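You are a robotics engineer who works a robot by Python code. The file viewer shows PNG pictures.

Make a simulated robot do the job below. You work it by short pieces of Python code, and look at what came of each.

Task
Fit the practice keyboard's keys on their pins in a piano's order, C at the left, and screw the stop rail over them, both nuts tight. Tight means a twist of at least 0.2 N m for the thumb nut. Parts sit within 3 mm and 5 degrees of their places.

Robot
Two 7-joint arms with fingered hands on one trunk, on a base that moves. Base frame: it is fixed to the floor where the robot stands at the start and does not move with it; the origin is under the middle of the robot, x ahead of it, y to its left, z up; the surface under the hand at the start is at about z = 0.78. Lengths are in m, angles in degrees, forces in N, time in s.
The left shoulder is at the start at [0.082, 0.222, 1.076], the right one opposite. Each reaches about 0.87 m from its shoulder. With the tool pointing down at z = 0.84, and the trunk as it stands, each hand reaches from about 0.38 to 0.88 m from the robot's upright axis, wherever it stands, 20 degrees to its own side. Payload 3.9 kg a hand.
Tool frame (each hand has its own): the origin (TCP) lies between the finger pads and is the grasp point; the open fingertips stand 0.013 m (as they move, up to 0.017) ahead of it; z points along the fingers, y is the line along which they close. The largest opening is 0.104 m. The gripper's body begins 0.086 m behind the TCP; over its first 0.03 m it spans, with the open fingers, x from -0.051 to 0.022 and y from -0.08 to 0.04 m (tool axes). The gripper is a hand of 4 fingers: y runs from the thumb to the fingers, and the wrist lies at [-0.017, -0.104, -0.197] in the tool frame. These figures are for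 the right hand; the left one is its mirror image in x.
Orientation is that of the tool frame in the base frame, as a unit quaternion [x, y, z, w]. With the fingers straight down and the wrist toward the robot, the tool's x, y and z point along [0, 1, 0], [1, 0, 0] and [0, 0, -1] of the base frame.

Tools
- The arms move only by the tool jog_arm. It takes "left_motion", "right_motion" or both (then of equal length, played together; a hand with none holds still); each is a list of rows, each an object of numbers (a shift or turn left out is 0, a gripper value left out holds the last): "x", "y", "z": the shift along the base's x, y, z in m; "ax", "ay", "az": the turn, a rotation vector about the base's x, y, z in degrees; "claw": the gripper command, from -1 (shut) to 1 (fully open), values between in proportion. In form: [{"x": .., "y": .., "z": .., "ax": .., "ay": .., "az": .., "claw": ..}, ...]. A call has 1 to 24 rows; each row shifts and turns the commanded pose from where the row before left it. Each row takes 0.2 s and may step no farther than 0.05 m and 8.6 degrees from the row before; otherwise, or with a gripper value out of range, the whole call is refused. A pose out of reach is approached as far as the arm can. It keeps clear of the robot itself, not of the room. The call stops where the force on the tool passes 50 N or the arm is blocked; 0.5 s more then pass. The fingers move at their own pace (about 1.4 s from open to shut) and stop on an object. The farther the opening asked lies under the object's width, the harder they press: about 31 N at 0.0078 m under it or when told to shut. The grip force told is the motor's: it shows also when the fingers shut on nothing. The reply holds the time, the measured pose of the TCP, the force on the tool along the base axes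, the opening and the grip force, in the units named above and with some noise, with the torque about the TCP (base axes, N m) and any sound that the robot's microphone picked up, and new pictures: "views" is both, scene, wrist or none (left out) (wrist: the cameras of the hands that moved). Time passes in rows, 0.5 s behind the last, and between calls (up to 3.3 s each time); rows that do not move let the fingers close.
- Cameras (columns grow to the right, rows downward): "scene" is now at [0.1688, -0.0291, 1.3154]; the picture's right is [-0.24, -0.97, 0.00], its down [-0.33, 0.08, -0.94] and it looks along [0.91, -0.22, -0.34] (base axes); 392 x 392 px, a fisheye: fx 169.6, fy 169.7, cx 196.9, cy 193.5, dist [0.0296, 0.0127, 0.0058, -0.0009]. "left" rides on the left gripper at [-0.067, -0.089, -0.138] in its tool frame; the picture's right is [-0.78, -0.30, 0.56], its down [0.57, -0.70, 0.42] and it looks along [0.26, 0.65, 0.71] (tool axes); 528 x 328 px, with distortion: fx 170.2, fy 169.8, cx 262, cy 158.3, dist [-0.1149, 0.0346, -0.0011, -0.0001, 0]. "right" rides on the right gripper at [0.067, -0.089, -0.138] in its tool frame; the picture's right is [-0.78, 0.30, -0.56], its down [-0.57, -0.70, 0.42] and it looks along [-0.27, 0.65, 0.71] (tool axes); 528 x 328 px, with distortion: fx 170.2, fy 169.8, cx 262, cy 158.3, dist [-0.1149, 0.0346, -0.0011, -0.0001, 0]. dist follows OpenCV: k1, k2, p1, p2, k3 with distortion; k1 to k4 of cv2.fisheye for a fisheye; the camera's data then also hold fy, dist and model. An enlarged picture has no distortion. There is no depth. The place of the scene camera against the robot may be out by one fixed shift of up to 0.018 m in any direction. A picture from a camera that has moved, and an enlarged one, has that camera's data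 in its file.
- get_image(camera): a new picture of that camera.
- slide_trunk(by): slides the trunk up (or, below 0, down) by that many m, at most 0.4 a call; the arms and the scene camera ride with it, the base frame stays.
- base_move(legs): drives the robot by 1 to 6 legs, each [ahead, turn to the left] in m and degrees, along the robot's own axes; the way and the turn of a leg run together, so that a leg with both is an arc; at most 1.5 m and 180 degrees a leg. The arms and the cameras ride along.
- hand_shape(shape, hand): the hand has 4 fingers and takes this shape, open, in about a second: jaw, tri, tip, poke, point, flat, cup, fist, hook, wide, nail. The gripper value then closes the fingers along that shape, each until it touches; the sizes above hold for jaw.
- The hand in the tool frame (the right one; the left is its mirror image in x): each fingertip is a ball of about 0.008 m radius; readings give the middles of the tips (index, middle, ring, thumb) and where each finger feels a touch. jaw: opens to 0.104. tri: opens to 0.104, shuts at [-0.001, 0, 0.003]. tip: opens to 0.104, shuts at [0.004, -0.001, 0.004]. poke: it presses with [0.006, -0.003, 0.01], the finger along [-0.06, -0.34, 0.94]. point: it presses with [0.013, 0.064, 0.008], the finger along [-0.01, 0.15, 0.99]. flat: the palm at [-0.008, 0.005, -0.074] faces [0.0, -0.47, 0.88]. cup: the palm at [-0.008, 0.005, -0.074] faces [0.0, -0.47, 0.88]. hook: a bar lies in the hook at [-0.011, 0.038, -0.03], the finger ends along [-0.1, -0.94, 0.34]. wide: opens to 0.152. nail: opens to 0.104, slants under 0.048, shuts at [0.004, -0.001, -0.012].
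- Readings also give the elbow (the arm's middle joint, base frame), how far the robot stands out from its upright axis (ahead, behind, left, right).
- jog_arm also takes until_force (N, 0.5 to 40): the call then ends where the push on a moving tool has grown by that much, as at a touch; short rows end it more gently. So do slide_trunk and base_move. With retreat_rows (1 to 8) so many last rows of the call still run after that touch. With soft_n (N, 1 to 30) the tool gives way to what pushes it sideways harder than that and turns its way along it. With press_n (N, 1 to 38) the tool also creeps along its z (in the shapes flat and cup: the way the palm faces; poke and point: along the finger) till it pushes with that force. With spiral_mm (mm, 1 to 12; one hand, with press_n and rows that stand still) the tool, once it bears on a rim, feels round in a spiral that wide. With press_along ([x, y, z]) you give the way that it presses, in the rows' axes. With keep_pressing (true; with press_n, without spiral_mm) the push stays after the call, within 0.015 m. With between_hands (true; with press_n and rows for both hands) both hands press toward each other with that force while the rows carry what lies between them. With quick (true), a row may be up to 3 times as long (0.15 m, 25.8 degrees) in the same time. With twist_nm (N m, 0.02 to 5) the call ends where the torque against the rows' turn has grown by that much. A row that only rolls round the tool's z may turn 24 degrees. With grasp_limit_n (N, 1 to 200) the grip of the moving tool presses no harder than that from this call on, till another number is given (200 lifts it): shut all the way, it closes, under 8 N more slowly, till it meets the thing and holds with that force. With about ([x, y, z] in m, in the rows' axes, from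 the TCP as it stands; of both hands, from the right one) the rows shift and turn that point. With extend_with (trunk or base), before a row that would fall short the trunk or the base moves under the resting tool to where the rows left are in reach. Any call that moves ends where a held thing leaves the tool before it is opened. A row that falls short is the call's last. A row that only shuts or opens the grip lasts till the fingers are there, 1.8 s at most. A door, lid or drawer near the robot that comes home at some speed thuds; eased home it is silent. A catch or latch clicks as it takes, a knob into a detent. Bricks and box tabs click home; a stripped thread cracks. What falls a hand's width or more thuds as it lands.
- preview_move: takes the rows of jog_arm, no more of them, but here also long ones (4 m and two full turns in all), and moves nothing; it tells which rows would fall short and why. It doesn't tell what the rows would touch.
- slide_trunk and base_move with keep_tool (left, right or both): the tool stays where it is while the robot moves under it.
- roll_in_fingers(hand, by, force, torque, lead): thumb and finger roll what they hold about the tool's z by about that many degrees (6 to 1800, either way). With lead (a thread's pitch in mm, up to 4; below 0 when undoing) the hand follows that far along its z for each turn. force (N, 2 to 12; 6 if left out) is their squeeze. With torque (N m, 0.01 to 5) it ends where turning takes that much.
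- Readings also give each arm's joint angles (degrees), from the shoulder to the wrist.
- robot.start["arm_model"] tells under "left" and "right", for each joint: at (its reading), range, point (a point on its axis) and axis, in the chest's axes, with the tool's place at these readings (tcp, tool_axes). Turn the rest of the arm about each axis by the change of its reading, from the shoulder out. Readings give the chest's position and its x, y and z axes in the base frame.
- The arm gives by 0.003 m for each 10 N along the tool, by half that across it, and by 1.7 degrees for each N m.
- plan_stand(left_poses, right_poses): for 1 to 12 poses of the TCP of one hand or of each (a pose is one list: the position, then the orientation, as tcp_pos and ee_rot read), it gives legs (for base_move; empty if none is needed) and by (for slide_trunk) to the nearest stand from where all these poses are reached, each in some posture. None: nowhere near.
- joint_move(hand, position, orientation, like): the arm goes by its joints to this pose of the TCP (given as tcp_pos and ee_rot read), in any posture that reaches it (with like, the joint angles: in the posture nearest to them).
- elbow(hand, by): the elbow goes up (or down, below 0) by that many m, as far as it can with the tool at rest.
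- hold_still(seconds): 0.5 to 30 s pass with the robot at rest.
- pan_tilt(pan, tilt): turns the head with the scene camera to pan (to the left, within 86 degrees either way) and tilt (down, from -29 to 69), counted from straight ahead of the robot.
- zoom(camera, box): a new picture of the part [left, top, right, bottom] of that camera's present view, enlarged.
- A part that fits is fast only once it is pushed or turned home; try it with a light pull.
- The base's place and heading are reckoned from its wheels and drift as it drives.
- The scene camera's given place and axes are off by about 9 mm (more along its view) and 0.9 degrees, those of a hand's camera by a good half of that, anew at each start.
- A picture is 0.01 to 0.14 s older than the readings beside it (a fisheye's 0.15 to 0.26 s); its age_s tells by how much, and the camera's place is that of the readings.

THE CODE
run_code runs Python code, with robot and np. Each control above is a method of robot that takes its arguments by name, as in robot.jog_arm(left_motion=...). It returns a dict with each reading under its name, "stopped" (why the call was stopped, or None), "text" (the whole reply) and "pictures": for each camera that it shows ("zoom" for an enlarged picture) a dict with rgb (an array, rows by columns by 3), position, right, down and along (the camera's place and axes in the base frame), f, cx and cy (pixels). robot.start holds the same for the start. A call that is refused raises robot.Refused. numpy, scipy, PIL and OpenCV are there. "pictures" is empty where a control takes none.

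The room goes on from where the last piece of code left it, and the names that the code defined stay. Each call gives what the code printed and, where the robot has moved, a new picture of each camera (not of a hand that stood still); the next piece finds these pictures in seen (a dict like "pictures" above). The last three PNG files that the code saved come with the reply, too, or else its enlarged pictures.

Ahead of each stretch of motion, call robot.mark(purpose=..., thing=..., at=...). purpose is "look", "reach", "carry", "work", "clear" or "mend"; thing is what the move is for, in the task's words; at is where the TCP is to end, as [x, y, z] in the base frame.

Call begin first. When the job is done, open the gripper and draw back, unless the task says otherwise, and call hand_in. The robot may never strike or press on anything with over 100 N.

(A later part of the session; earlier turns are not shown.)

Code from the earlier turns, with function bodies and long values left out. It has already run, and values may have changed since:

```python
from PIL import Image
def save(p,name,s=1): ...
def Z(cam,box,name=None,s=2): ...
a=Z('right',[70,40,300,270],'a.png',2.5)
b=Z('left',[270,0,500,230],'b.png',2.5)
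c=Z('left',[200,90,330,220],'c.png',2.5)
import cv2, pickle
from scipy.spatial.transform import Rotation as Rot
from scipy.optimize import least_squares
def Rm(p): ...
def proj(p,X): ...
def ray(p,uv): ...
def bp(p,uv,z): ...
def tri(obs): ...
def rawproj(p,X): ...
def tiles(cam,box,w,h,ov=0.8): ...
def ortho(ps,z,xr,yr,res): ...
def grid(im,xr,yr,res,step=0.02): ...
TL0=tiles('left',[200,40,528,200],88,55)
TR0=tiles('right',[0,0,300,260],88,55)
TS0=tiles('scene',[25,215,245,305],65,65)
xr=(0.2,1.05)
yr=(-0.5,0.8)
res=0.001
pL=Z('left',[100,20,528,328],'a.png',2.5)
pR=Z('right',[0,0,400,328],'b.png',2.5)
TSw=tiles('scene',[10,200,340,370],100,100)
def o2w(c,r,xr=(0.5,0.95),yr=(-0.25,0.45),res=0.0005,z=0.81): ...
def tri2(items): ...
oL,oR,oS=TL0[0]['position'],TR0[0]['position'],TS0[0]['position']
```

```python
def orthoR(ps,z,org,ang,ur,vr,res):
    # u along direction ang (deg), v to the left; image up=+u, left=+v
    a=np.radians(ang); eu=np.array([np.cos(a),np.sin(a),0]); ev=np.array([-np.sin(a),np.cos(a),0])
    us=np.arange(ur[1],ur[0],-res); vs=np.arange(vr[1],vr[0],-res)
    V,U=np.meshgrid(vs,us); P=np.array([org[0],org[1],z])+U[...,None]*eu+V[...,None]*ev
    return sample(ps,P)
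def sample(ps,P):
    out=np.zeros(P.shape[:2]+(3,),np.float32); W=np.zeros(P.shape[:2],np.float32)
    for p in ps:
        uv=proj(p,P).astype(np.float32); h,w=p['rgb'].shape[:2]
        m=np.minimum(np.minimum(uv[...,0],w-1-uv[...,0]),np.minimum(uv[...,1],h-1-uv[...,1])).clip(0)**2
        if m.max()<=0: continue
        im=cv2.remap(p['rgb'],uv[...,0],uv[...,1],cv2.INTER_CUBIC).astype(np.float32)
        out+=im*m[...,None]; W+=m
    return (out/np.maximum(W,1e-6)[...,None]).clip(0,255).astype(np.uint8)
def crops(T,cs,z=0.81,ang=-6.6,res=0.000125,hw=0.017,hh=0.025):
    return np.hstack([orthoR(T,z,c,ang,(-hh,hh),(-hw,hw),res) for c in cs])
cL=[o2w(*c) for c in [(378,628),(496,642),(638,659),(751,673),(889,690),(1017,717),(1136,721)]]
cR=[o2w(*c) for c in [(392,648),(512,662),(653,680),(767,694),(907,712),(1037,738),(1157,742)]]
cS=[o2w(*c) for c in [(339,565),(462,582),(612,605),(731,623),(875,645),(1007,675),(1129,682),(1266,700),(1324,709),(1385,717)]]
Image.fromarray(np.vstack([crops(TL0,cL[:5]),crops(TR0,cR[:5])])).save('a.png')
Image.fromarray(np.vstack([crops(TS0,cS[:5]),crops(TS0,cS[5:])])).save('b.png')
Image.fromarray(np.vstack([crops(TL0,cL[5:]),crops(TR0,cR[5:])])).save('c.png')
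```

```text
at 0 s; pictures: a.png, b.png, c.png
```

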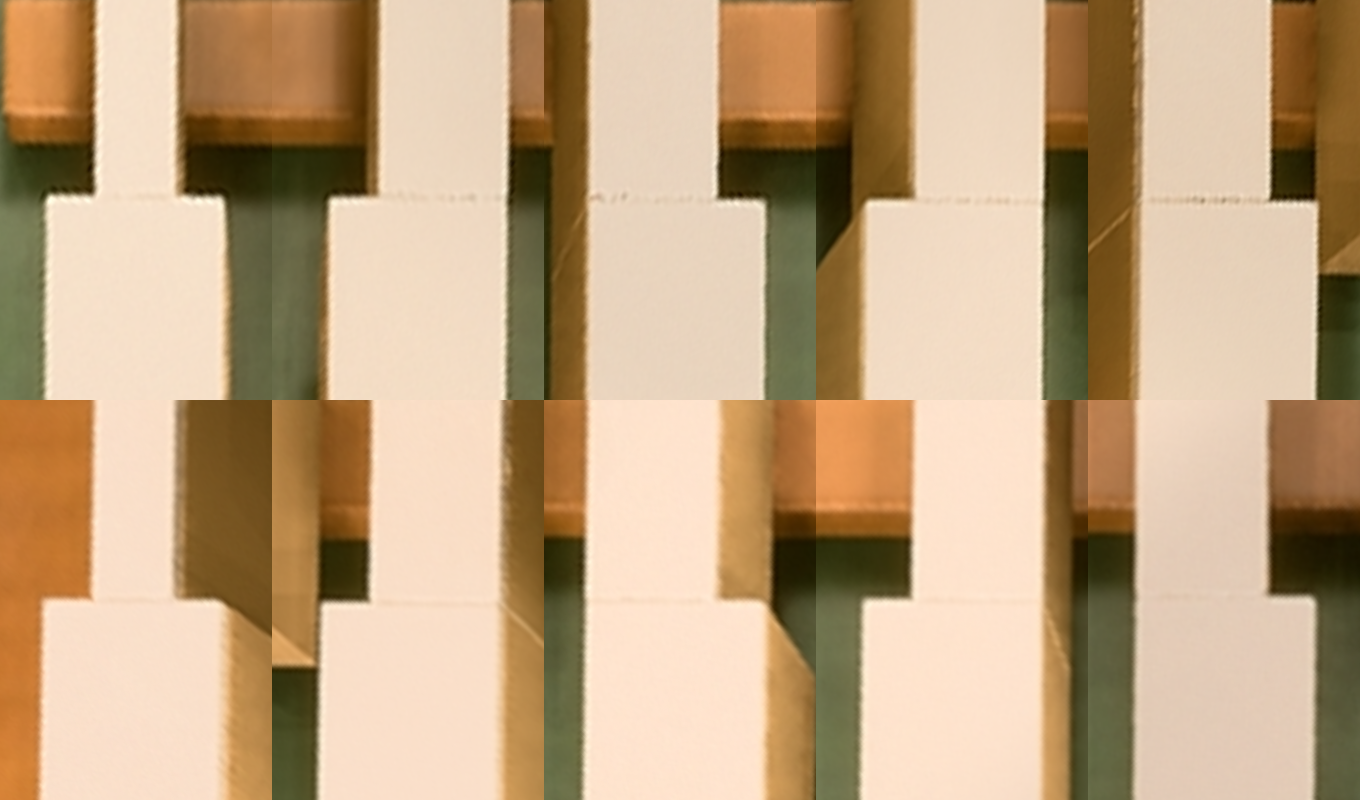

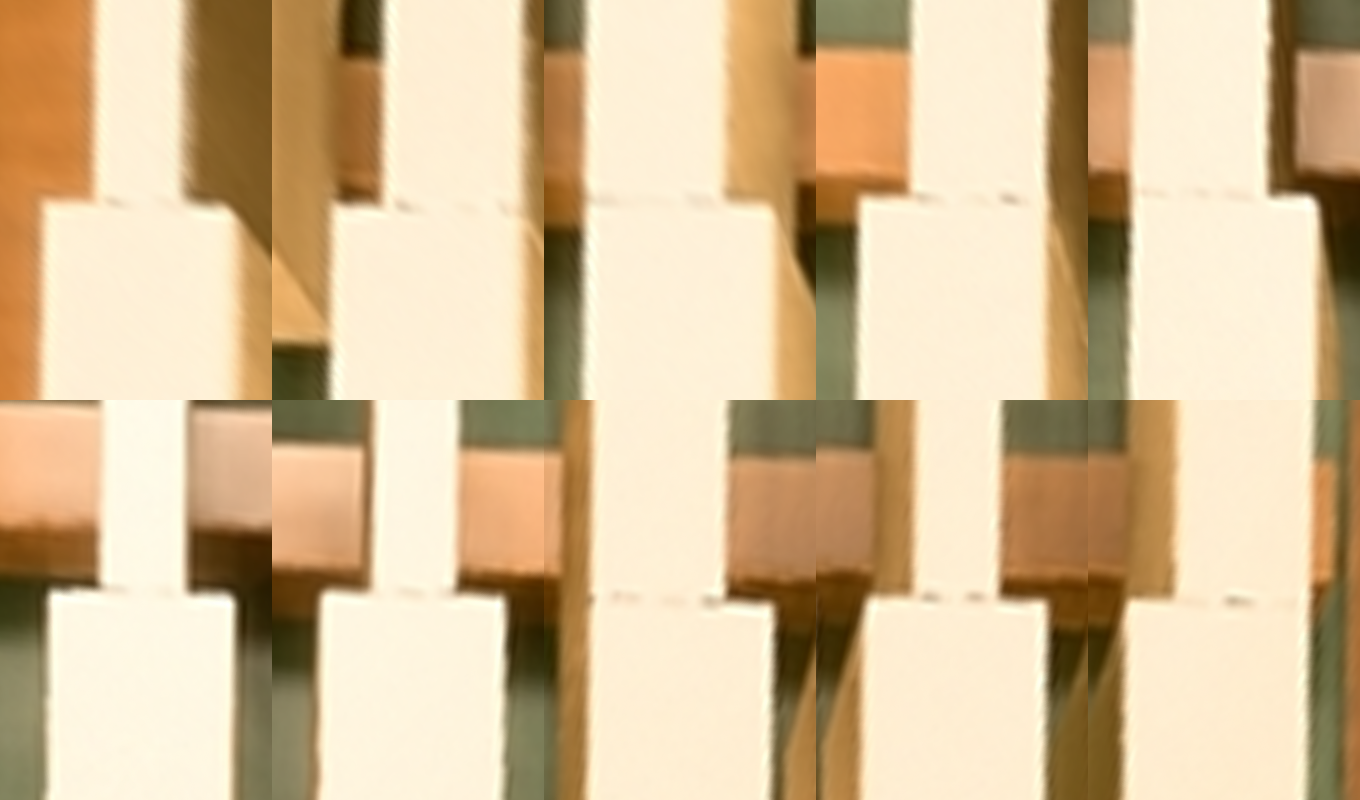

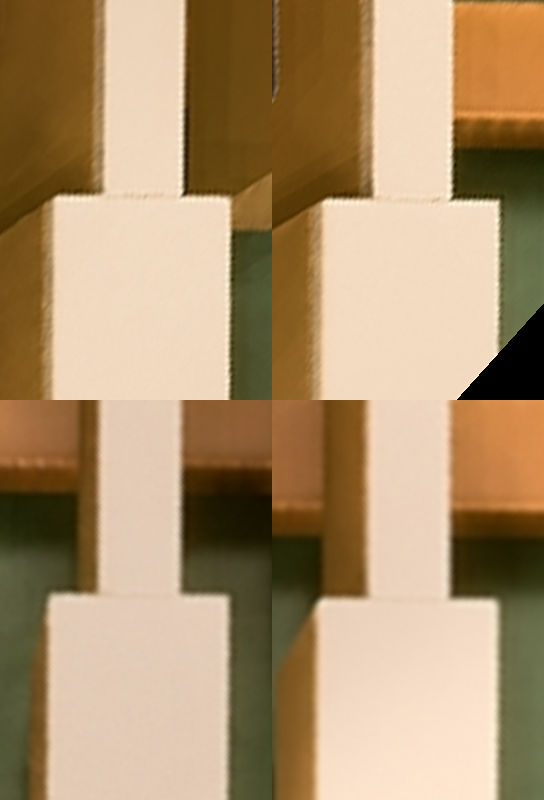

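```python
AM=robot.start['arm_model']
def fk(h,q,full=False):
    m=AM[h]; R=np.eye(3); t=np.zeros(3); pts=[]
    for i in range(7):
        p=R@np.array(m['point'][i])+t; a=R@np.array(m['axis'][i]); pts.append(p)
        Ri=Rot.from_rotvec(a/np.linalg.norm(a)*np.radians(q[i]-m['at'][i])).as_matrix()
        R=Ri@R; t=Ri@(t-p)+p
    T=R@np.array(m['tcp'])+t; Rt=R@np.array(m['tool_axes']).T
    return (T,Rt,pts) if full else (T,Rt)
R0=np.array([[0,1,0],[1,0,0],[0,0,-1.]]).T
def Ryaw(d): return Rot.from_euler('z',d,degrees=True).as_matrix()@R0
def quat(R): return Rot.from_matrix(R).as_quat()
def ik(h,P,R,q0=None,w=0.0):
    m=AM[h]; lo,hi=np.array(m['range']).T; lo=lo+3;hi=hi-3
    if q0 is None: q0=np.array(m['at'])
    q0=np.clip(q0,lo+.01,hi-.01)
    def f(q):
        T,Rt=fk(h,q)
        return np.r_[(T-P)*1000,np.degrees(Rot.from_matrix(Rt@R.T).as_rotvec())*3,(q-q0)*0.003]
    r=least_squares(f,q0,bounds=(lo,hi),max_nfev=60)
    return r.x,np.linalg.norm(r.fun[:6])
for z in (0.0,0.15,0.25):
  print('base pts',z,[np.round(bp(pL,np.array(u)/2.5,z),3) for u in [(1030,720),(1200,645),(1320,650)]],[np.round(bp(pR,np.array(u)/2.5,z),3) for u in [(300,735),(490,785),(160,815)]])
def pose(x,y,z,yaw): return [x,y,z]+list(quat(Ryaw(yaw)))
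Lp=[pose(.75,.245,.81,-96),pose(.69,-.245,.81,-96),pose(.85,.565,.82,-96),pose(.825,.345,.82,-96)]
Rp=[pose(.75,.245,.81,84),pose(.69,-.245,.81,84),pose(.85,.565,.82,84),pose(.825,.345,.82,84)]
print(robot.plan_stand(left_poses=Lp))
print(robot.plan_stand(right_poses=Rp))
print(robot.plan_stand(left_poses=[Lp[0],Lp[2],Lp[3],pose(.9,.11,.81,-6)],right_poses=[Rp[0],Rp[1],Rp[3],pose(.87,-.14,.81,-6)]))
```

```text
base pts 0.0 [array([0.203, 0.135, 0.   ]), array([ 0.224, -0.128, -0.   ]), array([ 0.184, -0.226,  0.   ])] [array([0.175, 0.169, 0.   ]), array([ 0.184, -0.155,  0.   ]), array([0.063, 0.24 , 0.   ])]
base pts 0.15 [array([0.23, 0.15, 0.15]), array([ 0.248, -0.08 ,  0.15 ]), array([ 0.213, -0.166,  0.15 ])] [array([0.205, 0.149, 0.15 ]), array([ 0.213, -0.135,  0.15 ]), array([0.106, 0.212, 0.15 ])]
base pts 0.25 [array([0.248, 0.16 , 0.25 ]), array([ 0.265, -0.049,  0.25 ]), array([ 0.233, -0.127,  0.25 ])] [array([0.224, 0.136, 0.25 ]), array([ 0.232, -0.121,  0.25 ]), array([0.135, 0.193, 0.25 ])]
{'stopped': None, 'text': 'legs: [[0.0, 59.0], [0.4373, 0.0], [0.0, -149.0]]\nby: 0.0', 'legs': [[0.0, 59.0], [0.4373, 0.0], [0.0, -149.0]], 'by': 0.0, 'pictures': {}}
{'stopped': None, 'text': 'legs: [[0.225, 0.0], [0.0, 90.0]]\nby: 0.0', 'legs': [[0.225, 0.0], [0.0, 90.0]], 'by': 0.0, 'pictures': {}}
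{'stopped': None, 'text': 'legs: None\nby: None', 'legs': None, 'by': None, 'pictures': {}}
at 0 s; pictures: scene
```

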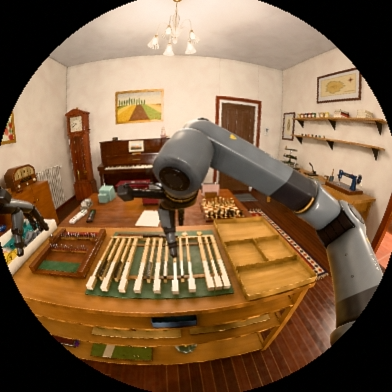

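```python
def best_ik(h,P,R,seeds):
    best=None
    for s in seeds:
        q,e=ik(h,P,R,s)
        if best is None or e<best[1]: best=(q,e)
        if e<0.5: break
    return best
rng=np.random.default_rng(0)
for dz in (-0.26,-0.33):
 for u in (0.50,0.565):
  print('u',u,'dz',dz)
  q=None
  for v in np.arange(-0.6,0.36,0.08):
    seeds=([q] if q is not None else [])+[np.array(AM['right']['at']),np.array([50,50,-20,60,-90,80,-30.]),np.array([70,60,-60,60,-40,80,-30.])]
    q,e=best_ik('right',np.array([u,v,dz]),Ryaw(90),seeds)
    print('  v %.2f err %.1f'%(v,e),np.round(q), np.round(fk('right',q,True)[2][3],2))
```

```text
u 0.5 dz -0.26
  v -0.60 err 8.7 [  65.   67. -144.   13.   16.  103.   37.] [ 0.26 -0.45 -0.03]
  v -0.52 err 0.0 [  88.   80. -142.   52.   -3.   84.   44.] [ 0.24 -0.46  0.07]
  v -0.44 err 0.0 [  98.   85. -142.   71.  -11.   72.   53.] [ 0.22 -0.47  0.09]
  v -0.36 err 0.0 [ 103.   86. -141.   84.  -15.   62.   62.] [ 0.21 -0.46  0.11]
  v -0.28 err 0.0 [ 106.   83. -140.   94.  -16.   52.   69.] [ 0.23 -0.45  0.12]
  v -0.20 err 0.0 [ 107.   76. -138.  100.  -15.   44.   76.] [ 0.25 -0.43  0.12]
  v -0.12 err 0.0 [ 108.   67. -135.  103.  -12.   36.   83.] [ 0.29 -0.4   0.13]
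  v -0.04 err 0.0 [ 109.   56. -131.  102.   -9.   30.   89.] [ 0.32 -0.36  0.13]
  v 0.04 err 0.0 [ 109.   44. -128.   97.   -5.   26.   95.] [ 0.35 -0.3   0.13]
  v 0.12 err 0.0 [ 111.   31. -126.   89.   -2.   24.  100.] [ 0.36 -0.24  0.12]
  v 0.20 err 0.0 [ 112.   18. -125.   77.    3.   26.  105.] [ 0.36 -0.17  0.11]
  v 0.28 err 0.0 [ 112.    2. -127.   58.    7.   31.  110.] [ 0.35 -0.1   0.08]
u 0.565 dz -0.26
  v -0.60 err 36.1 [  68.   64. -144.   13.   16.   95.   40.] [ 0.27 -0.44 -0.02]
  v -0.52 err 3.1 [  70.   59. -144.   13.   16.  100.   46.] [ 0.29 -0.42 -0.03]
  v -0.44 err 0.0 [  91.   70. -143.   52.    2.   79.   51.] [ 0.28 -0.43  0.07]
  v -0.36 err 0.0 [  99.   72. -142.   68.   -3.   67.   58.] [ 0.27 -0.43  0.09]
  v -0.28 err 0.0 [ 103.   70. -141.   79.   -4.   58.   65.] [ 0.28 -0.42  0.11]
  v -0.20 err 0.0 [ 105.   64. -139.   85.   -3.   50.   71.] [ 0.3  -0.4   0.12]
  v -0.12 err 0.0 [ 107.   57. -136.   88.   -1.   43.   77.] [ 0.32 -0.36  0.12]
  v -0.04 err 0.0 [ 107.   48. -133.   87.    1.   38.   82.] [ 0.34 -0.32  0.12]
  v 0.04 err 0.0 [ 108.   37. -131.   82.    4.   35.   88.] [ 0.36 -0.27  0.11]
  v 0.12 err 0.0 [ 109.   24. -130.   73.    8.   34.   93.] [ 0.37 -0.21  0.1 ]
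  v 0.20 err 0.0 [ 108.   10. -131.   58.   11.   37.   99.] [ 0.37 -0.14  0.08]
  v 0.28 err 0.0 [  99.  -10. -134.   22.    8.   51.  110.] [ 0.34 -0.07 -0.01]
u 0.5 dz -0.33
  v -0.60 err 15.3 [  59.   64. -144.   13.   20.   96.   34.] [ 0.25 -0.45 -0.06]
  v -0.52 err 0.0 [  78.   73. -143.   47.    6.   81.   38.] [ 0.26 -0.46  0.03]
  v -0.44 err 0.0 [  89.   78. -143.   68.   -2.   67.   45.] [ 0.24 -0.46  0.07]
  v -0.36 err 0.0 [  95.   79. -143.   82.   -5.   56.   52.] [ 0.25 -0.45  0.08]
  v -0.28 err 0.0 [  98.   76. -142.   91.   -6.   46.   58.] [ 0.26 -0.44  0.09]
  v -0.20 err 0.0 [ 100.   69. -140.   97.   -5.   37.   65.] [ 0.28 -0.42  0.1 ]
  v -0.12 err 0.0 [ 100.   61. -137.  100.   -3.   30.   70.] [ 0.31 -0.39  0.1 ]
  v -0.04 err 0.0 [ 101.   51. -133.   99.    1.   24.   76.] [ 0.34 -0.34  0.09]
  v 0.04 err 0.0 [ 102.   39. -131.   95.    4.   20.   82.] [ 0.36 -0.29  0.09]
  v 0.12 err 0.0 [ 104.   26. -129.   86.    8.   19.   88.] [ 0.38 -0.22  0.08]
  v 0.20 err 0.0 [ 105.   12. -129.   74.   13.   21.   93.] [ 0.37 -0.15  0.07]
  v 0.28 err 0.0 [ 102.   -3. -128.   51.    5.   29.  107.] [ 0.35 -0.09  0.02]
u 0.565 dz -0.33
  v -0.60 err 42.1 [  62.   61. -144.   14.   20.   88.   37.] [ 0.27 -0.44 -0.05]
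  v -0.52 err 10.1 [  64.   56. -144.   13.   20.   93.   42.] [ 0.29 -0.42 -0.06]
  v -0.44 err 0.0 [  81.   64. -143.   47.    8.   76.   46.] [ 0.29 -0.42  0.02]
  v -0.36 err 0.0 [  90.   66. -142.   64.    4.   63.   51.] [ 0.29 -0.42  0.06]
  v -0.28 err 0.0 [  94.   64. -141.   75.    3.   53.   57.] [ 0.3  -0.41  0.07]
  v -0.20 err 0.0 [  97.   59. -139.   81.    3.   45.   63.] [ 0.32 -0.39  0.08]
  v -0.12 err 0.0 [  99.   52. -137.   84.    5.   38.   68.] [ 0.34 -0.35  0.08]
  v -0.04 err 0.0 [ 100.   43. -134.   83.    7.   33.   74.] [ 0.36 -0.31  0.08]
  v 0.04 err 0.0 [ 101.   32. -132.   78.   10.   31.   80.] [ 0.37 -0.26  0.07]
  v 0.12 err 0.0 [ 101.   19. -132.   68.   13.   31.   86.] [ 0.38 -0.19  0.06]
  v 0.20 err 0.0 [  99.    5. -132.   51.   11.   35.   95.] [ 0.37 -0.13  0.02]
  v 0.28 err 6.4 [  89.  -15. -144.   15.   16.   48.  105.] [ 0.32 -0.06 -0.06]
at 0 s; pictures: none, as the robot has not moved
```

```python
TLw=tiles('left',[230,60,528,260],176,110); TRw=tiles('right',[0,0,330,300],176,110)
ur=(0.35,1.0);vr=(-0.3,0.8);res=0.001
a=grid(orthoR(TLw,0.78,(0,0),-6,ur,vr,res),ur,vr,res,0.05); b=grid(orthoR(TRw,0.78,(0,0),-6,ur,vr,res),ur,vr,res,0.05)
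Image.fromarray(a).save('a.png');Image.fromarray(b).save('b.png')
for i in range(3):
    r=robot.get_image(camera='left'); print(r['pictures']['left']['position'],r['pictures']['left']['along'], list(r.keys()))
Z('scene',[0,120,130,290],'c.png',2)
```

```text
[0.4225 0.2594 1.2183] [ 0.6467  0.2648 -0.7153] ['stopped', 'text', 'taken', 'pictures']
[0.4225 0.2594 1.2183] [ 0.6467  0.2648 -0.7153] ['stopped', 'text', 'taken', 'pictures']
[0.4225 0.2594 1.2183] [ 0.6467  0.2648 -0.7153] ['stopped', 'text', 'taken', 'pictures']
at 0 s; pictures: a.png, b.png, c.png
```

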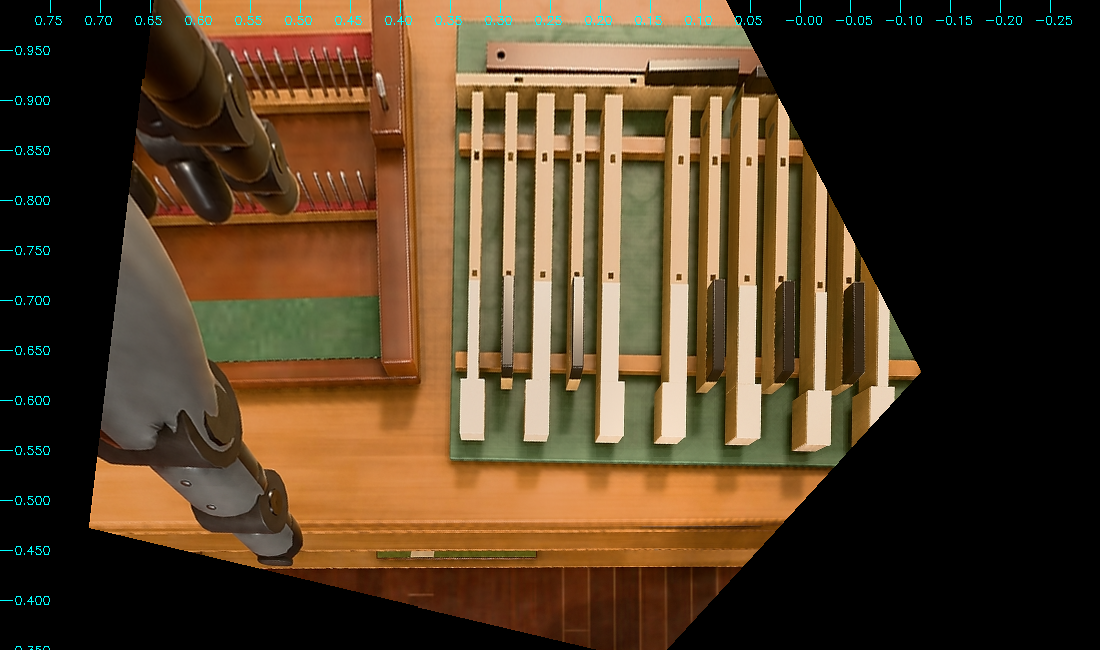

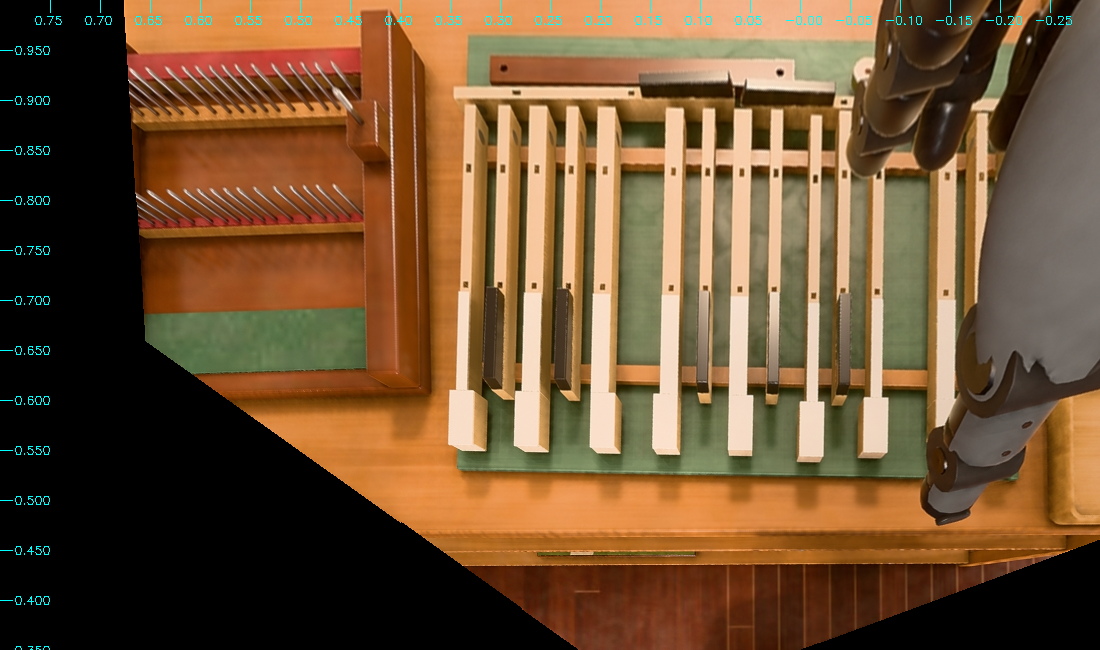

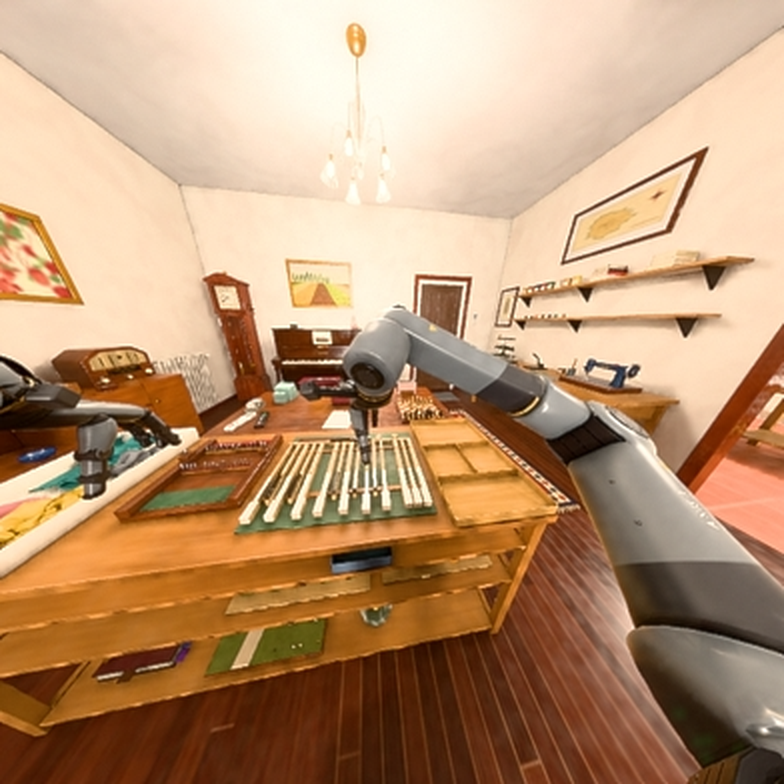

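```python
print([np.round(bp(pL,np.array(u)/2.5,0),2) for u in [(333,690),(327,815),(330,270)]])
print([np.round(bp(pL,np.array(u)/2.5,0.78),2) for u in [(412,645),(240,705)]])
robot.mark(purpose='look',thing='way to the keyboard frame',at=[0.511,0.327,1.08])
r=robot.pan_tilt(pan=30,tilt=50); print(r['text'])
```

```text
[array([0.8 , 1.99, 0.  ]), array([0.46, 2.01, 0.  ]), array([3.89, 2.13, 0.  ])]
[array([0.56, 0.72, 0.78]), array([0.61, 1.11, 0.78])]
clock: 1.5
left_tcp_pos: [0.5111, 0.3269, 1.0796]
left_ee_rot: [0.707, 0.708, 0.001, 0.0]
left_ft_force: [-1.0, 0.3, 0.5]
left_ft_torque: [-0.02, -0.02, -0.01]
left_finger_gap: 0.1036
left_gripper_force: 0.0
left_shape: jaw
left_fingertips: [[-0.0115, 0.0584, 0.0027], [0.0109, 0.0598, 0.0044], [0.0355, 0.0597, 0.0001], [-0.001, -0.0606, 0.0008]]
left_joint angles: [34.8, 67.8, 7.6, 123.9, 70.1, -106.9, 38.1]
left_elbow: [0.2076, 0.4781, 1.02]
right_tcp_pos: [0.5022, -0.0575, 1.0738]
right_ee_rot: [0.707, 0.707, 0.0, -0.001]
right_ft_force: [0.5, 0.1, 0.3]
right_ft_torque: [0.0, 0.02, 0.0]
right_finger_gap: 0.1034
right_gripper_force: 0.0
right_shape: jaw
right_fingertips: [[0.0118, 0.059, 0.003], [-0.0112, 0.0602, 0.0039], [-0.0341, 0.059, -0.0004], [0.0005, -0.0603, 0.0003]]
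right_joint angles: [87.5, 60.1, -46.5, 107.1, -105.9, 98.8, -118.6]
right_elbow: [0.318, -0.3852, 1.1584]
trunk travel left (down, up): [-0.525, 0.415]
robot x, y, heading: [0.0031, -0.0007, -0.1]
stands out: [0.588, 0.235, 0.557, 0.46]
chest position: [-0.0009, -0.0001, 1.0721]
chest axes: [[1.0, 0.0, -0.0002], [0.0, 1.0, -0.0001], [0.0002, 0.0001, 1.0]]
head pan, tilt: [30.0, 49.9]
at 2 s; pictures: scene
```

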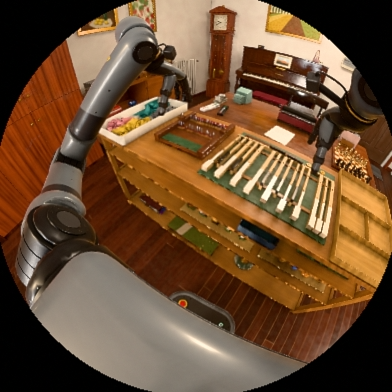

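```python
TS1=tiles('scene',[150,105,345,245],65,65)
robot.mark(purpose='reach',thing='keys and keyboard frame',at=[0.78,0.58,1.08])
r=robot.base_move(legs=[[0,58],[0.368,0],[0,-64],[0.04,0]]); print(r['text'])
```

```text
clock: 10.4
left_tcp_pos: [0.7694, 0.5714, 1.0813]
left_ee_rot: [0.745, 0.667, 0.0, 0.0]
left_ft_force: [0.3, 0.3, -0.3]
left_ft_torque: [0.0, 0.0, 0.03]
left_finger_gap: 0.1036
left_gripper_force: 0.0
left_shape: jaw
left_fingertips: [[-0.0115, 0.0584, 0.0027], [0.0109, 0.0598, 0.0044], [0.0355, 0.0597, 0.0001], [-0.001, -0.0606, 0.0008]]
left_joint angles: [34.9, 67.8, 7.5, 123.8, 70.1, -106.9, 38.2]
left_elbow: [0.4883, 0.7539, 1.0165]
right_tcp_pos: [0.7189, 0.1898, 1.074]
right_ee_rot: [0.745, 0.667, -0.001, 0.0]
right_ft_force: [0.3, 0.0, -0.2]
right_ft_torque: [0.02, -0.01, -0.02]
right_finger_gap: 0.1036
right_gripper_force: 0.2
right_shape: jaw
right_fingertips: [[0.0118, 0.059, 0.003], [-0.0112, 0.0602, 0.0039], [-0.0354, 0.0597, 0.0004], [0.0005, -0.0603, 0.0003]]
right_joint angles: [87.5, 60.1, -46.6, 107.1, -105.9, 98.8, -118.6]
right_elbow: [0.5035, -0.1168, 1.1558]
trunk travel left (down, up): [-0.525, 0.415]
robot x, y, heading: [0.2248, 0.2995, -6.5]
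stands out: [0.587, 0.241, 0.557, 0.46]
chest position: [0.2268, 0.3013, 1.0726]
chest axes: [[0.994, -0.1098, 0.0012], [0.1098, 0.994, -0.0001], [-0.0012, 0.0002, 1.0]]
head pan, tilt: [30.0, 49.9]
at 10 s; pictures: scene, right, left, 117_zoom.png, 118_zoom.png, 119_zoom.png
```

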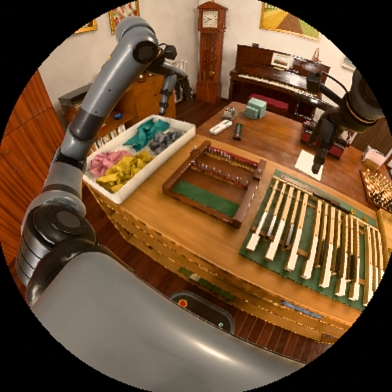

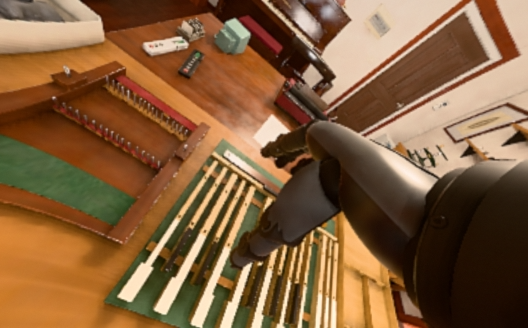

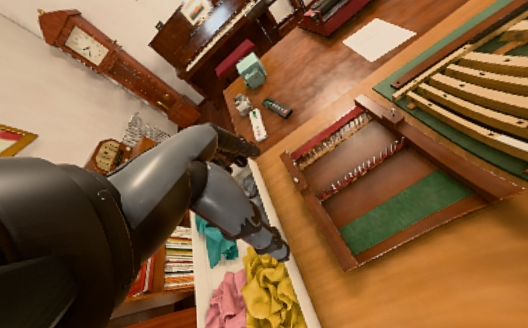

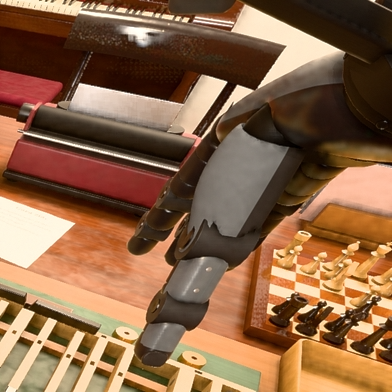

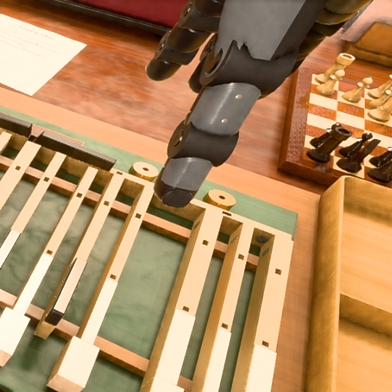

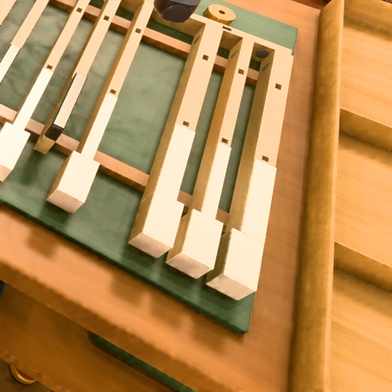

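```python
ANG=-6.5
ca,sa=np.cos(np.radians(ANG)),np.sin(np.radians(ANG))
def T2B(u,v,z): return np.array([u*ca-v*sa,u*sa+v*ca,z])
def B2T(P): P=np.asarray(P); return np.stack([P[...,0]*ca+P[...,1]*sa,-P[...,0]*sa+P[...,1]*ca,P[...,2]],-1)
def region(ur,vr,z,step=0.01):
    return np.array([T2B(u,v,z) for u in np.arange(ur[0],ur[1]+1e-6,step) for v in np.arange(vr[0],vr[1]+1e-6,step)])
def snap(cam,pts,mag=6):
    p=robot.get_image(camera=cam)['pictures'][cam]; H,W=p['rgb'].shape[:2]
    pts=np.asarray(pts); c=(pts-np.array(p['position']))@Rm(p).T
    ok=c[:,2]>0.35*np.linalg.norm(c,axis=1); pts=pts[ok]
    uv=rawproj(p,pts); ok=(uv[:,0]>1)&(uv[:,0]<W-1)&(uv[:,1]>1)&(uv[:,1]<H-1); pts=pts[ok]; uv=uv[ok]
    w,h=int(round(W/mag)),int(round(H/mag)); out=[]; todo=np.ones(len(pts),bool)
    while todo.any():
        idx=np.where(todo)[0]; i=idx[np.argmin(uv[idx,0]+0.01*uv[idx,1])]
        near=idx[(uv[idx,0]<uv[i,0]+0.7*w)&(abs(uv[idx,1]-uv[i,1])<0.7*h)]
        best=None
        for y0 in np.linspace(uv[i,1]-0.7*h,uv[i,1],6):
            s=near[(uv[near,1]>=y0-1e-6)&(uv[near,1]<=y0+0.7*h+1e-6)]
            if best is None or len(s)>len(best): best=s
        c=(uv[best].min(0)+uv[best].max(0))/2
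        x0=int(np.clip(c[0]-w/2,0,W-w)); y0=int(np.clip(c[1]-h/2,0,H-h))
        z=robot.zoom(camera=cam,box=[x0,y0,x0+w,y0+h])['pictures']['zoom']; out.append(z)
        q=proj(z,pts); todo&=~((q[:,0]>25)&(q[:,0]<W-25)&(q[:,1]>25)&(q[:,1]<H-25)); todo[i]=False
    return dict(cam=cam,raw=p,tiles=out)
RF=np.vstack([region((0.6,0.97),(0.37,0.71),0.80),region((0.75,0.93),(0.39,0.69),0.85)])
RK=region((0.53,0.97),(-0.21,0.35),0.81)
V={}
V['L1']=snap('left',np.vstack([RF,RK])); V['R1']=snap('right',np.vstack([RF,RK])); V['S1']=snap('scene',np.vstack([RF,RK]))
print({k:len(v['tiles']) for k,v in V.items()})
ur=(0.52,1.0);vr=(0.1,0.74);res=0.0005
for n,k in zip('abc',['L1','R1','S1']):
    Image.fromarray(grid(orthoR(V[k]['tiles'],0.815,(0,0),ANG,ur,vr,res),ur,vr,res,0.05)).save(n+'.png')
```

```text
{'L1': 21, 'R1': 45, 'S1': 38}
at 10 s; pictures: a.png, b.png, c.png
```

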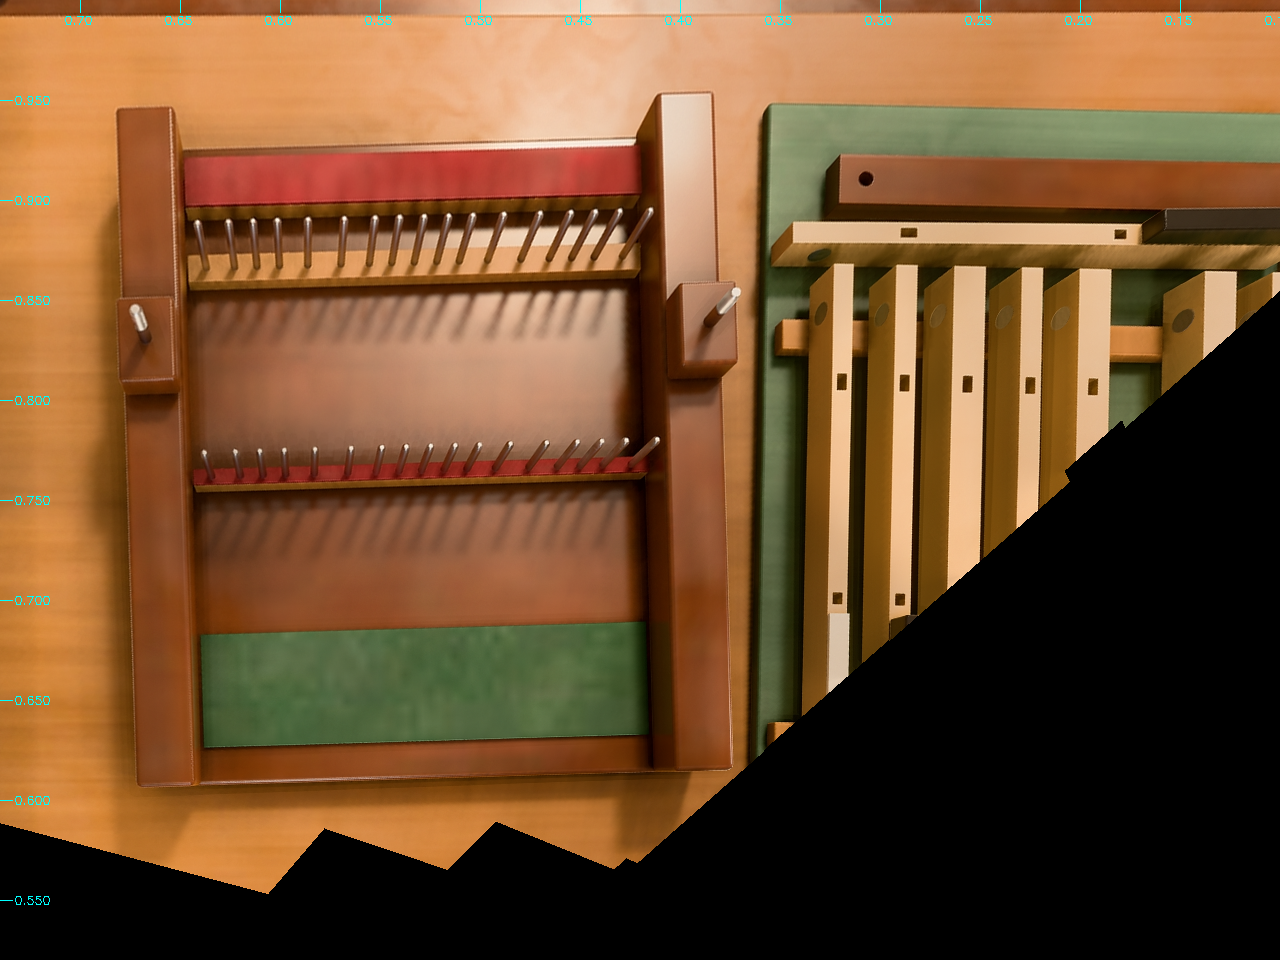

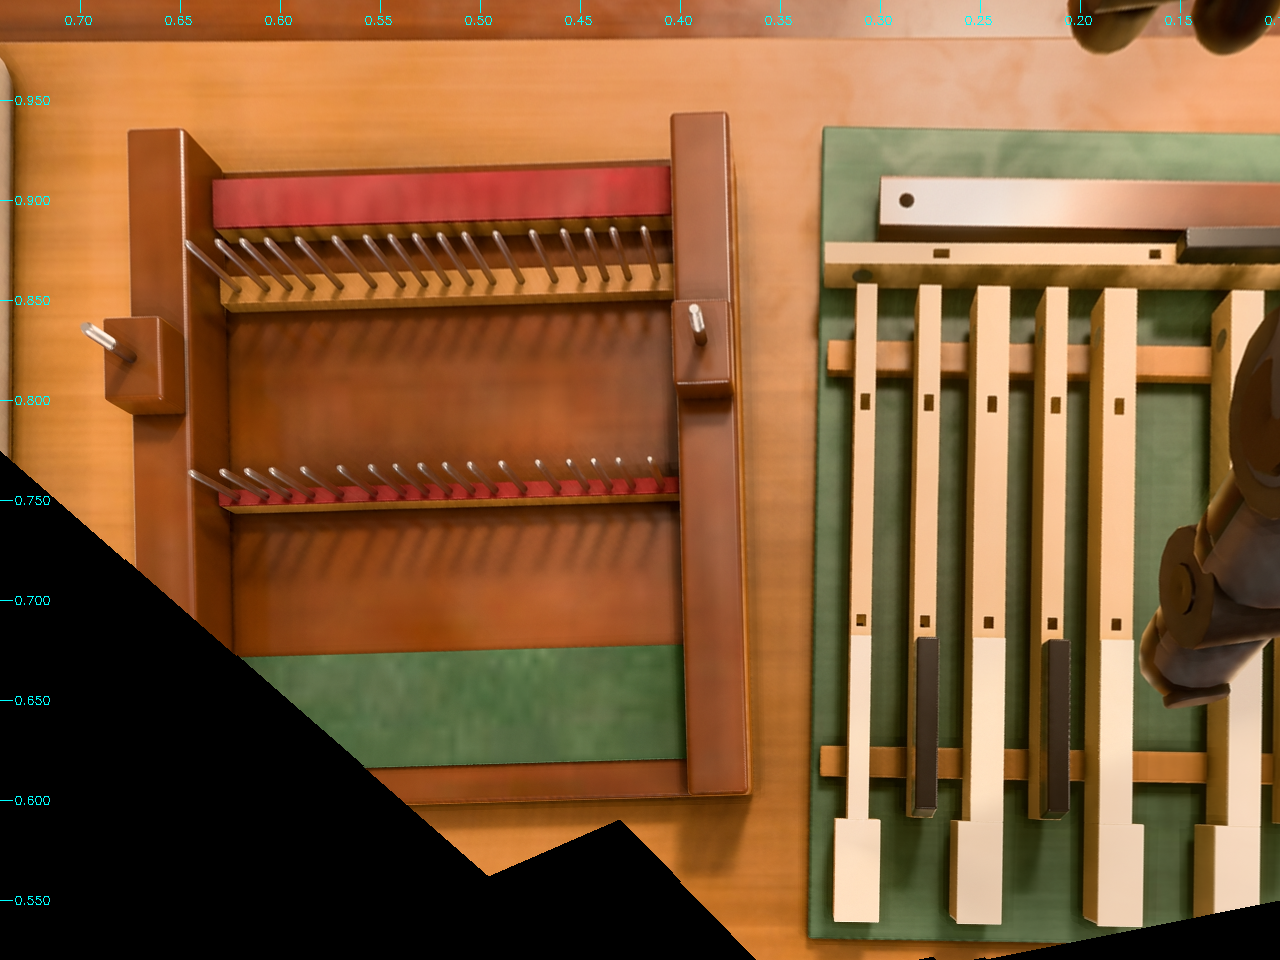

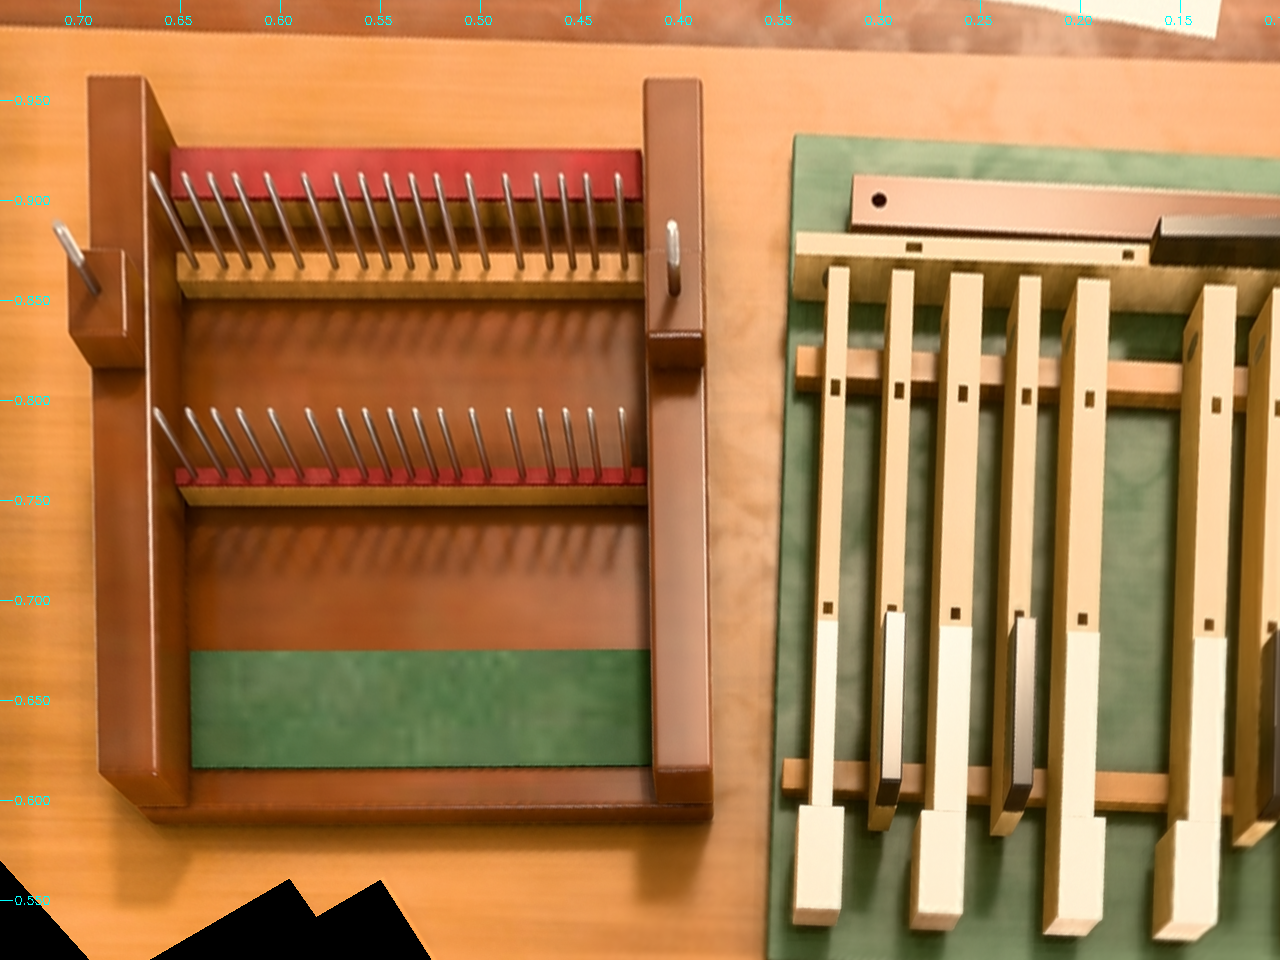

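```python
from scipy import ndimage as ndi
from scipy.sparse import lil_matrix
CAL={c:np.zeros(6) for c in ('left','right','scene')}; VD={}; OBS={}; PT={}
def orth(R):
    U,S,Wt=np.linalg.svd(R); return U@Wt
def rep(vn):
    v=V[vn]
    if 'R' not in v: v['R']=orth(Rm(v['tiles'][0])); v['p']=np.array(v['tiles'][0]['position'],float)
    return v['R'],v['p']
def campose(vn,cal=None,vd=None):
    R,p=rep(vn); c=CAL[V[vn]['cam']] if cal is None else cal; d=VD.get(vn,np.zeros(6)) if vd is None else vd
    R2=Rot.from_rotvec(c[3:]).as_matrix()@R; p2=p+R.T@c[:3]
    return R2@Rot.from_rotvec(d[3:]).as_matrix().T, p2+d[:3]
def CT(vn):
    R,p=campose(vn); return [dict(t,position=p,right=R[0],down=R[1],along=R[2]) for t in V[vn]['tiles']]
def addobs(vn,name,P,sig=1.0):
    R,p=campose(vn); d=R@(np.asarray(P)-p); OBS[(vn,name)]=(d/np.linalg.norm(d),sig)
def patch(T,P,hw,res,ang=ANG): return orthoR(T,P[2],P[:2],ang,(-hw,hw),(-hw,hw),res)
def p2w(P,hw,res,c,r,ang=ANG):
    a=np.radians(ang); eu=np.array([np.cos(a),np.sin(a),0]); ev=np.array([-np.sin(a),np.cos(a),0])
    return np.asarray(P)+eu*(hw-r*res)+ev*(hw-c*res)
def findhole(T,P,hw=0.009,res=0.0001,amin=10,amax=50,dbg=None,maxd=0.005):
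    im=patch(T,P,hw,res); g=cv2.GaussianBlur(im.astype(np.float32)[...,1:].mean(-1),(0,0),1.0); n=g.shape[0]
    best=None; hi=np.percentile(g,85)
    for th in np.linspace(0.85,0.35,11)*hi:
        lab,k=ndi.label(g<th)
        for i in range(1,k+1):
            m=lab==i; A=m.sum()*res*res*1e6
            if A<amin or A>amax or m[0].any() or m[-1].any() or m[:,0].any() or m[:,-1].any(): continue
            m=ndi.binary_fill_holes(m); r,c=ndi.center_of_mass(m)
            if np.hypot(r-n/2,c-n/2)*res>maxd: continue
            ring=ndi.binary_dilation(m,iterations=8)&~ndi.binary_dilation(m,iterations=4)
            inn=m&~ndi.binary_erosion(m,iterations=8)&ndi.binary_erosion(m,iterations=3)
            if not inn.any(): continue
            mid=(np.median(g[ring])+np.percentile(g[inn],70))/2
            sc=abs(th-mid)+np.hypot(r-n/2,c-n/2)*0.1
            if best is None or sc<best[0]:
                rr,cc=np.nonzero(m); best=(sc,c,r,np.sqrt(12*cc.var())*res*1e3,np.sqrt(12*rr.var())*res*1e3,m.sum()*res*res*1e6)
    if dbg is not None:
        im=im.copy()
        if best: cv2.drawMarker(im,(int(round(best[1])),int(round(best[2]))),(0,255,255),0,12,1)
        dbg.append(im)
    if best is None: return None
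    return p2w(P,hw,res,best[1],best[2]),best[3:]
def sheet(ims,n=8,name='a.png'):
    h=max(i.shape[0] for i in ims); w=max(i.shape[1] for i in ims)
    ims=[np.pad(i,((0,h-i.shape[0]+2),(0,w-i.shape[1]+2),(0,0))) for i in ims]
    while len(ims)%n: ims.append(np.zeros_like(ims[0]))
    Image.fromarray(np.vstack([np.hstack(ims[i:i+n]) for i in range(0,len(ims),n)])).save(name)
def o1(c,r): return T2B(1.0-r*0.0005,0.74-c*0.0005,0.815)
picks={'L1':{'W1a':(837,598),'W1b':(842,382),'B1a':(900,599),'B1b':(904,383),'W2b':(967,384),'B2b':(1030,385),'W3b':(1093,386),'B6b':(908,232),'B6a':(1120,234),'railL':(866,178)},
'R1':{'W1a':(861,620),'W1b':(865,402),'B1a':(925,621),'B1b':(928,402),'W2a':(988,622),'W2b':(992,404),'B2a':(1052,623),'B2b':(1055,405),'W3a':(1116,624),'W3b':(1119,406),'B6b':(941,253),'B6a':(1155,254),'railL':(906,200)},
'S1':{'W1a':(827,608),'W1b':(835,387),'B1b':(899,390),'W2a':(955,613),'W2b':(963,393),'B2b':(1026,396),'W3a':(1082,619),'W3b':(1089,399),'B6b':(914,246),'B6a':(1128,255),'railL':(879,200),'W4a':(1209,624),'W4b':(1216,404)}}
dbg=[]
for vn,d in picks.items():
    T=CT(vn)
    for nm,c in d.items():
        f=findhole(T,o1(*c),dbg=dbg)
        if f: addobs(vn,nm,f[0]); print(vn,nm,np.round(f[1],2))
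sheet(dbg)
# pin tips: enlarged crops
tips={'L1':{'f':[(204,452),(657,439)],'b':[(197,222),(651,210)]},'R1':{'f':[(191,473),(650,459)],'b':[(188,243),(643,228)]},'S1':{'f':[(157,410),(621,409)],'b':[(152,174),(618,175)]}}
ims=[]
for vn,d in tips.items():
    T=CT(vn)
    for row,(a,b) in d.items():
        for c in (a,b): ims.append(patch(T,o1(*c),0.008,0.00005))
sheet(ims,4,'b.png')
```

```text
L1 W1a [ 4.86  5.86 28.65]
L1 W1b [ 4.82  8.24 39.88]
L1 B1a [ 4.87  5.95 29.2 ]
L1 B1b [ 4.86  8.24 40.32]
L1 W2b [ 4.83  8.28 40.28]
L1 B2b [ 4.83  8.22 39.92]
L1 W3b [ 4.86  8.31 40.56]
L1 B6b [ 8.23  4.76 39.4 ]
L1 B6a [ 5.85  4.65 27.34]
L1 railL [ 6.31  6.35 41.86]
R1 W1a [ 4.88  5.99 29.34]
R1 W1b [ 4.83  8.27 40.07]
R1 B1a [ 4.83  5.97 29.03]
R1 B1b [ 4.87  8.32 40.82]
R1 W2a [ 4.88  5.9  28.94]
R1 W2b [ 4.69  8.17 38.71]
R1 B2a [ 4.85  5.95 28.99]
R1 B2b [ 4.88  8.26 40.69]
R1 W3a [ 4.85  5.91 28.91]
R1 W3b [ 4.78  8.22 39.77]
R1 B6b [ 8.09  4.64 37.88]
R1 B6a [ 5.91  4.7  28.18]
R1 railL [ 6.55  6.35 43.5 ]
S1 W1a [ 4.84  5.95 29.08]
S1 W1b [ 4.77  8.27 39.85]
S1 B1b [ 4.84  8.26 40.44]
S1 W2a [ 4.78  5.92 28.64]
S1 W2b [ 4.75  8.24 39.59]
S1 B2b [ 4.9   8.31 41.21]
S1 W3a [ 4.95  5.94 29.9 ]
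S1 W3b [ 4.75  8.23 39.53]
S1 B6b [ 8.38  5.11 43.45]
S1 B6a [ 5.91  5.05 30.58]
S1 railL [ 6.79  6.66 47.27]
S1 W4a [ 4.85  5.94 29.52]
S1 W4b [ 4.84  8.29 40.97]
at 10 s; pictures: a.png, b.png
```

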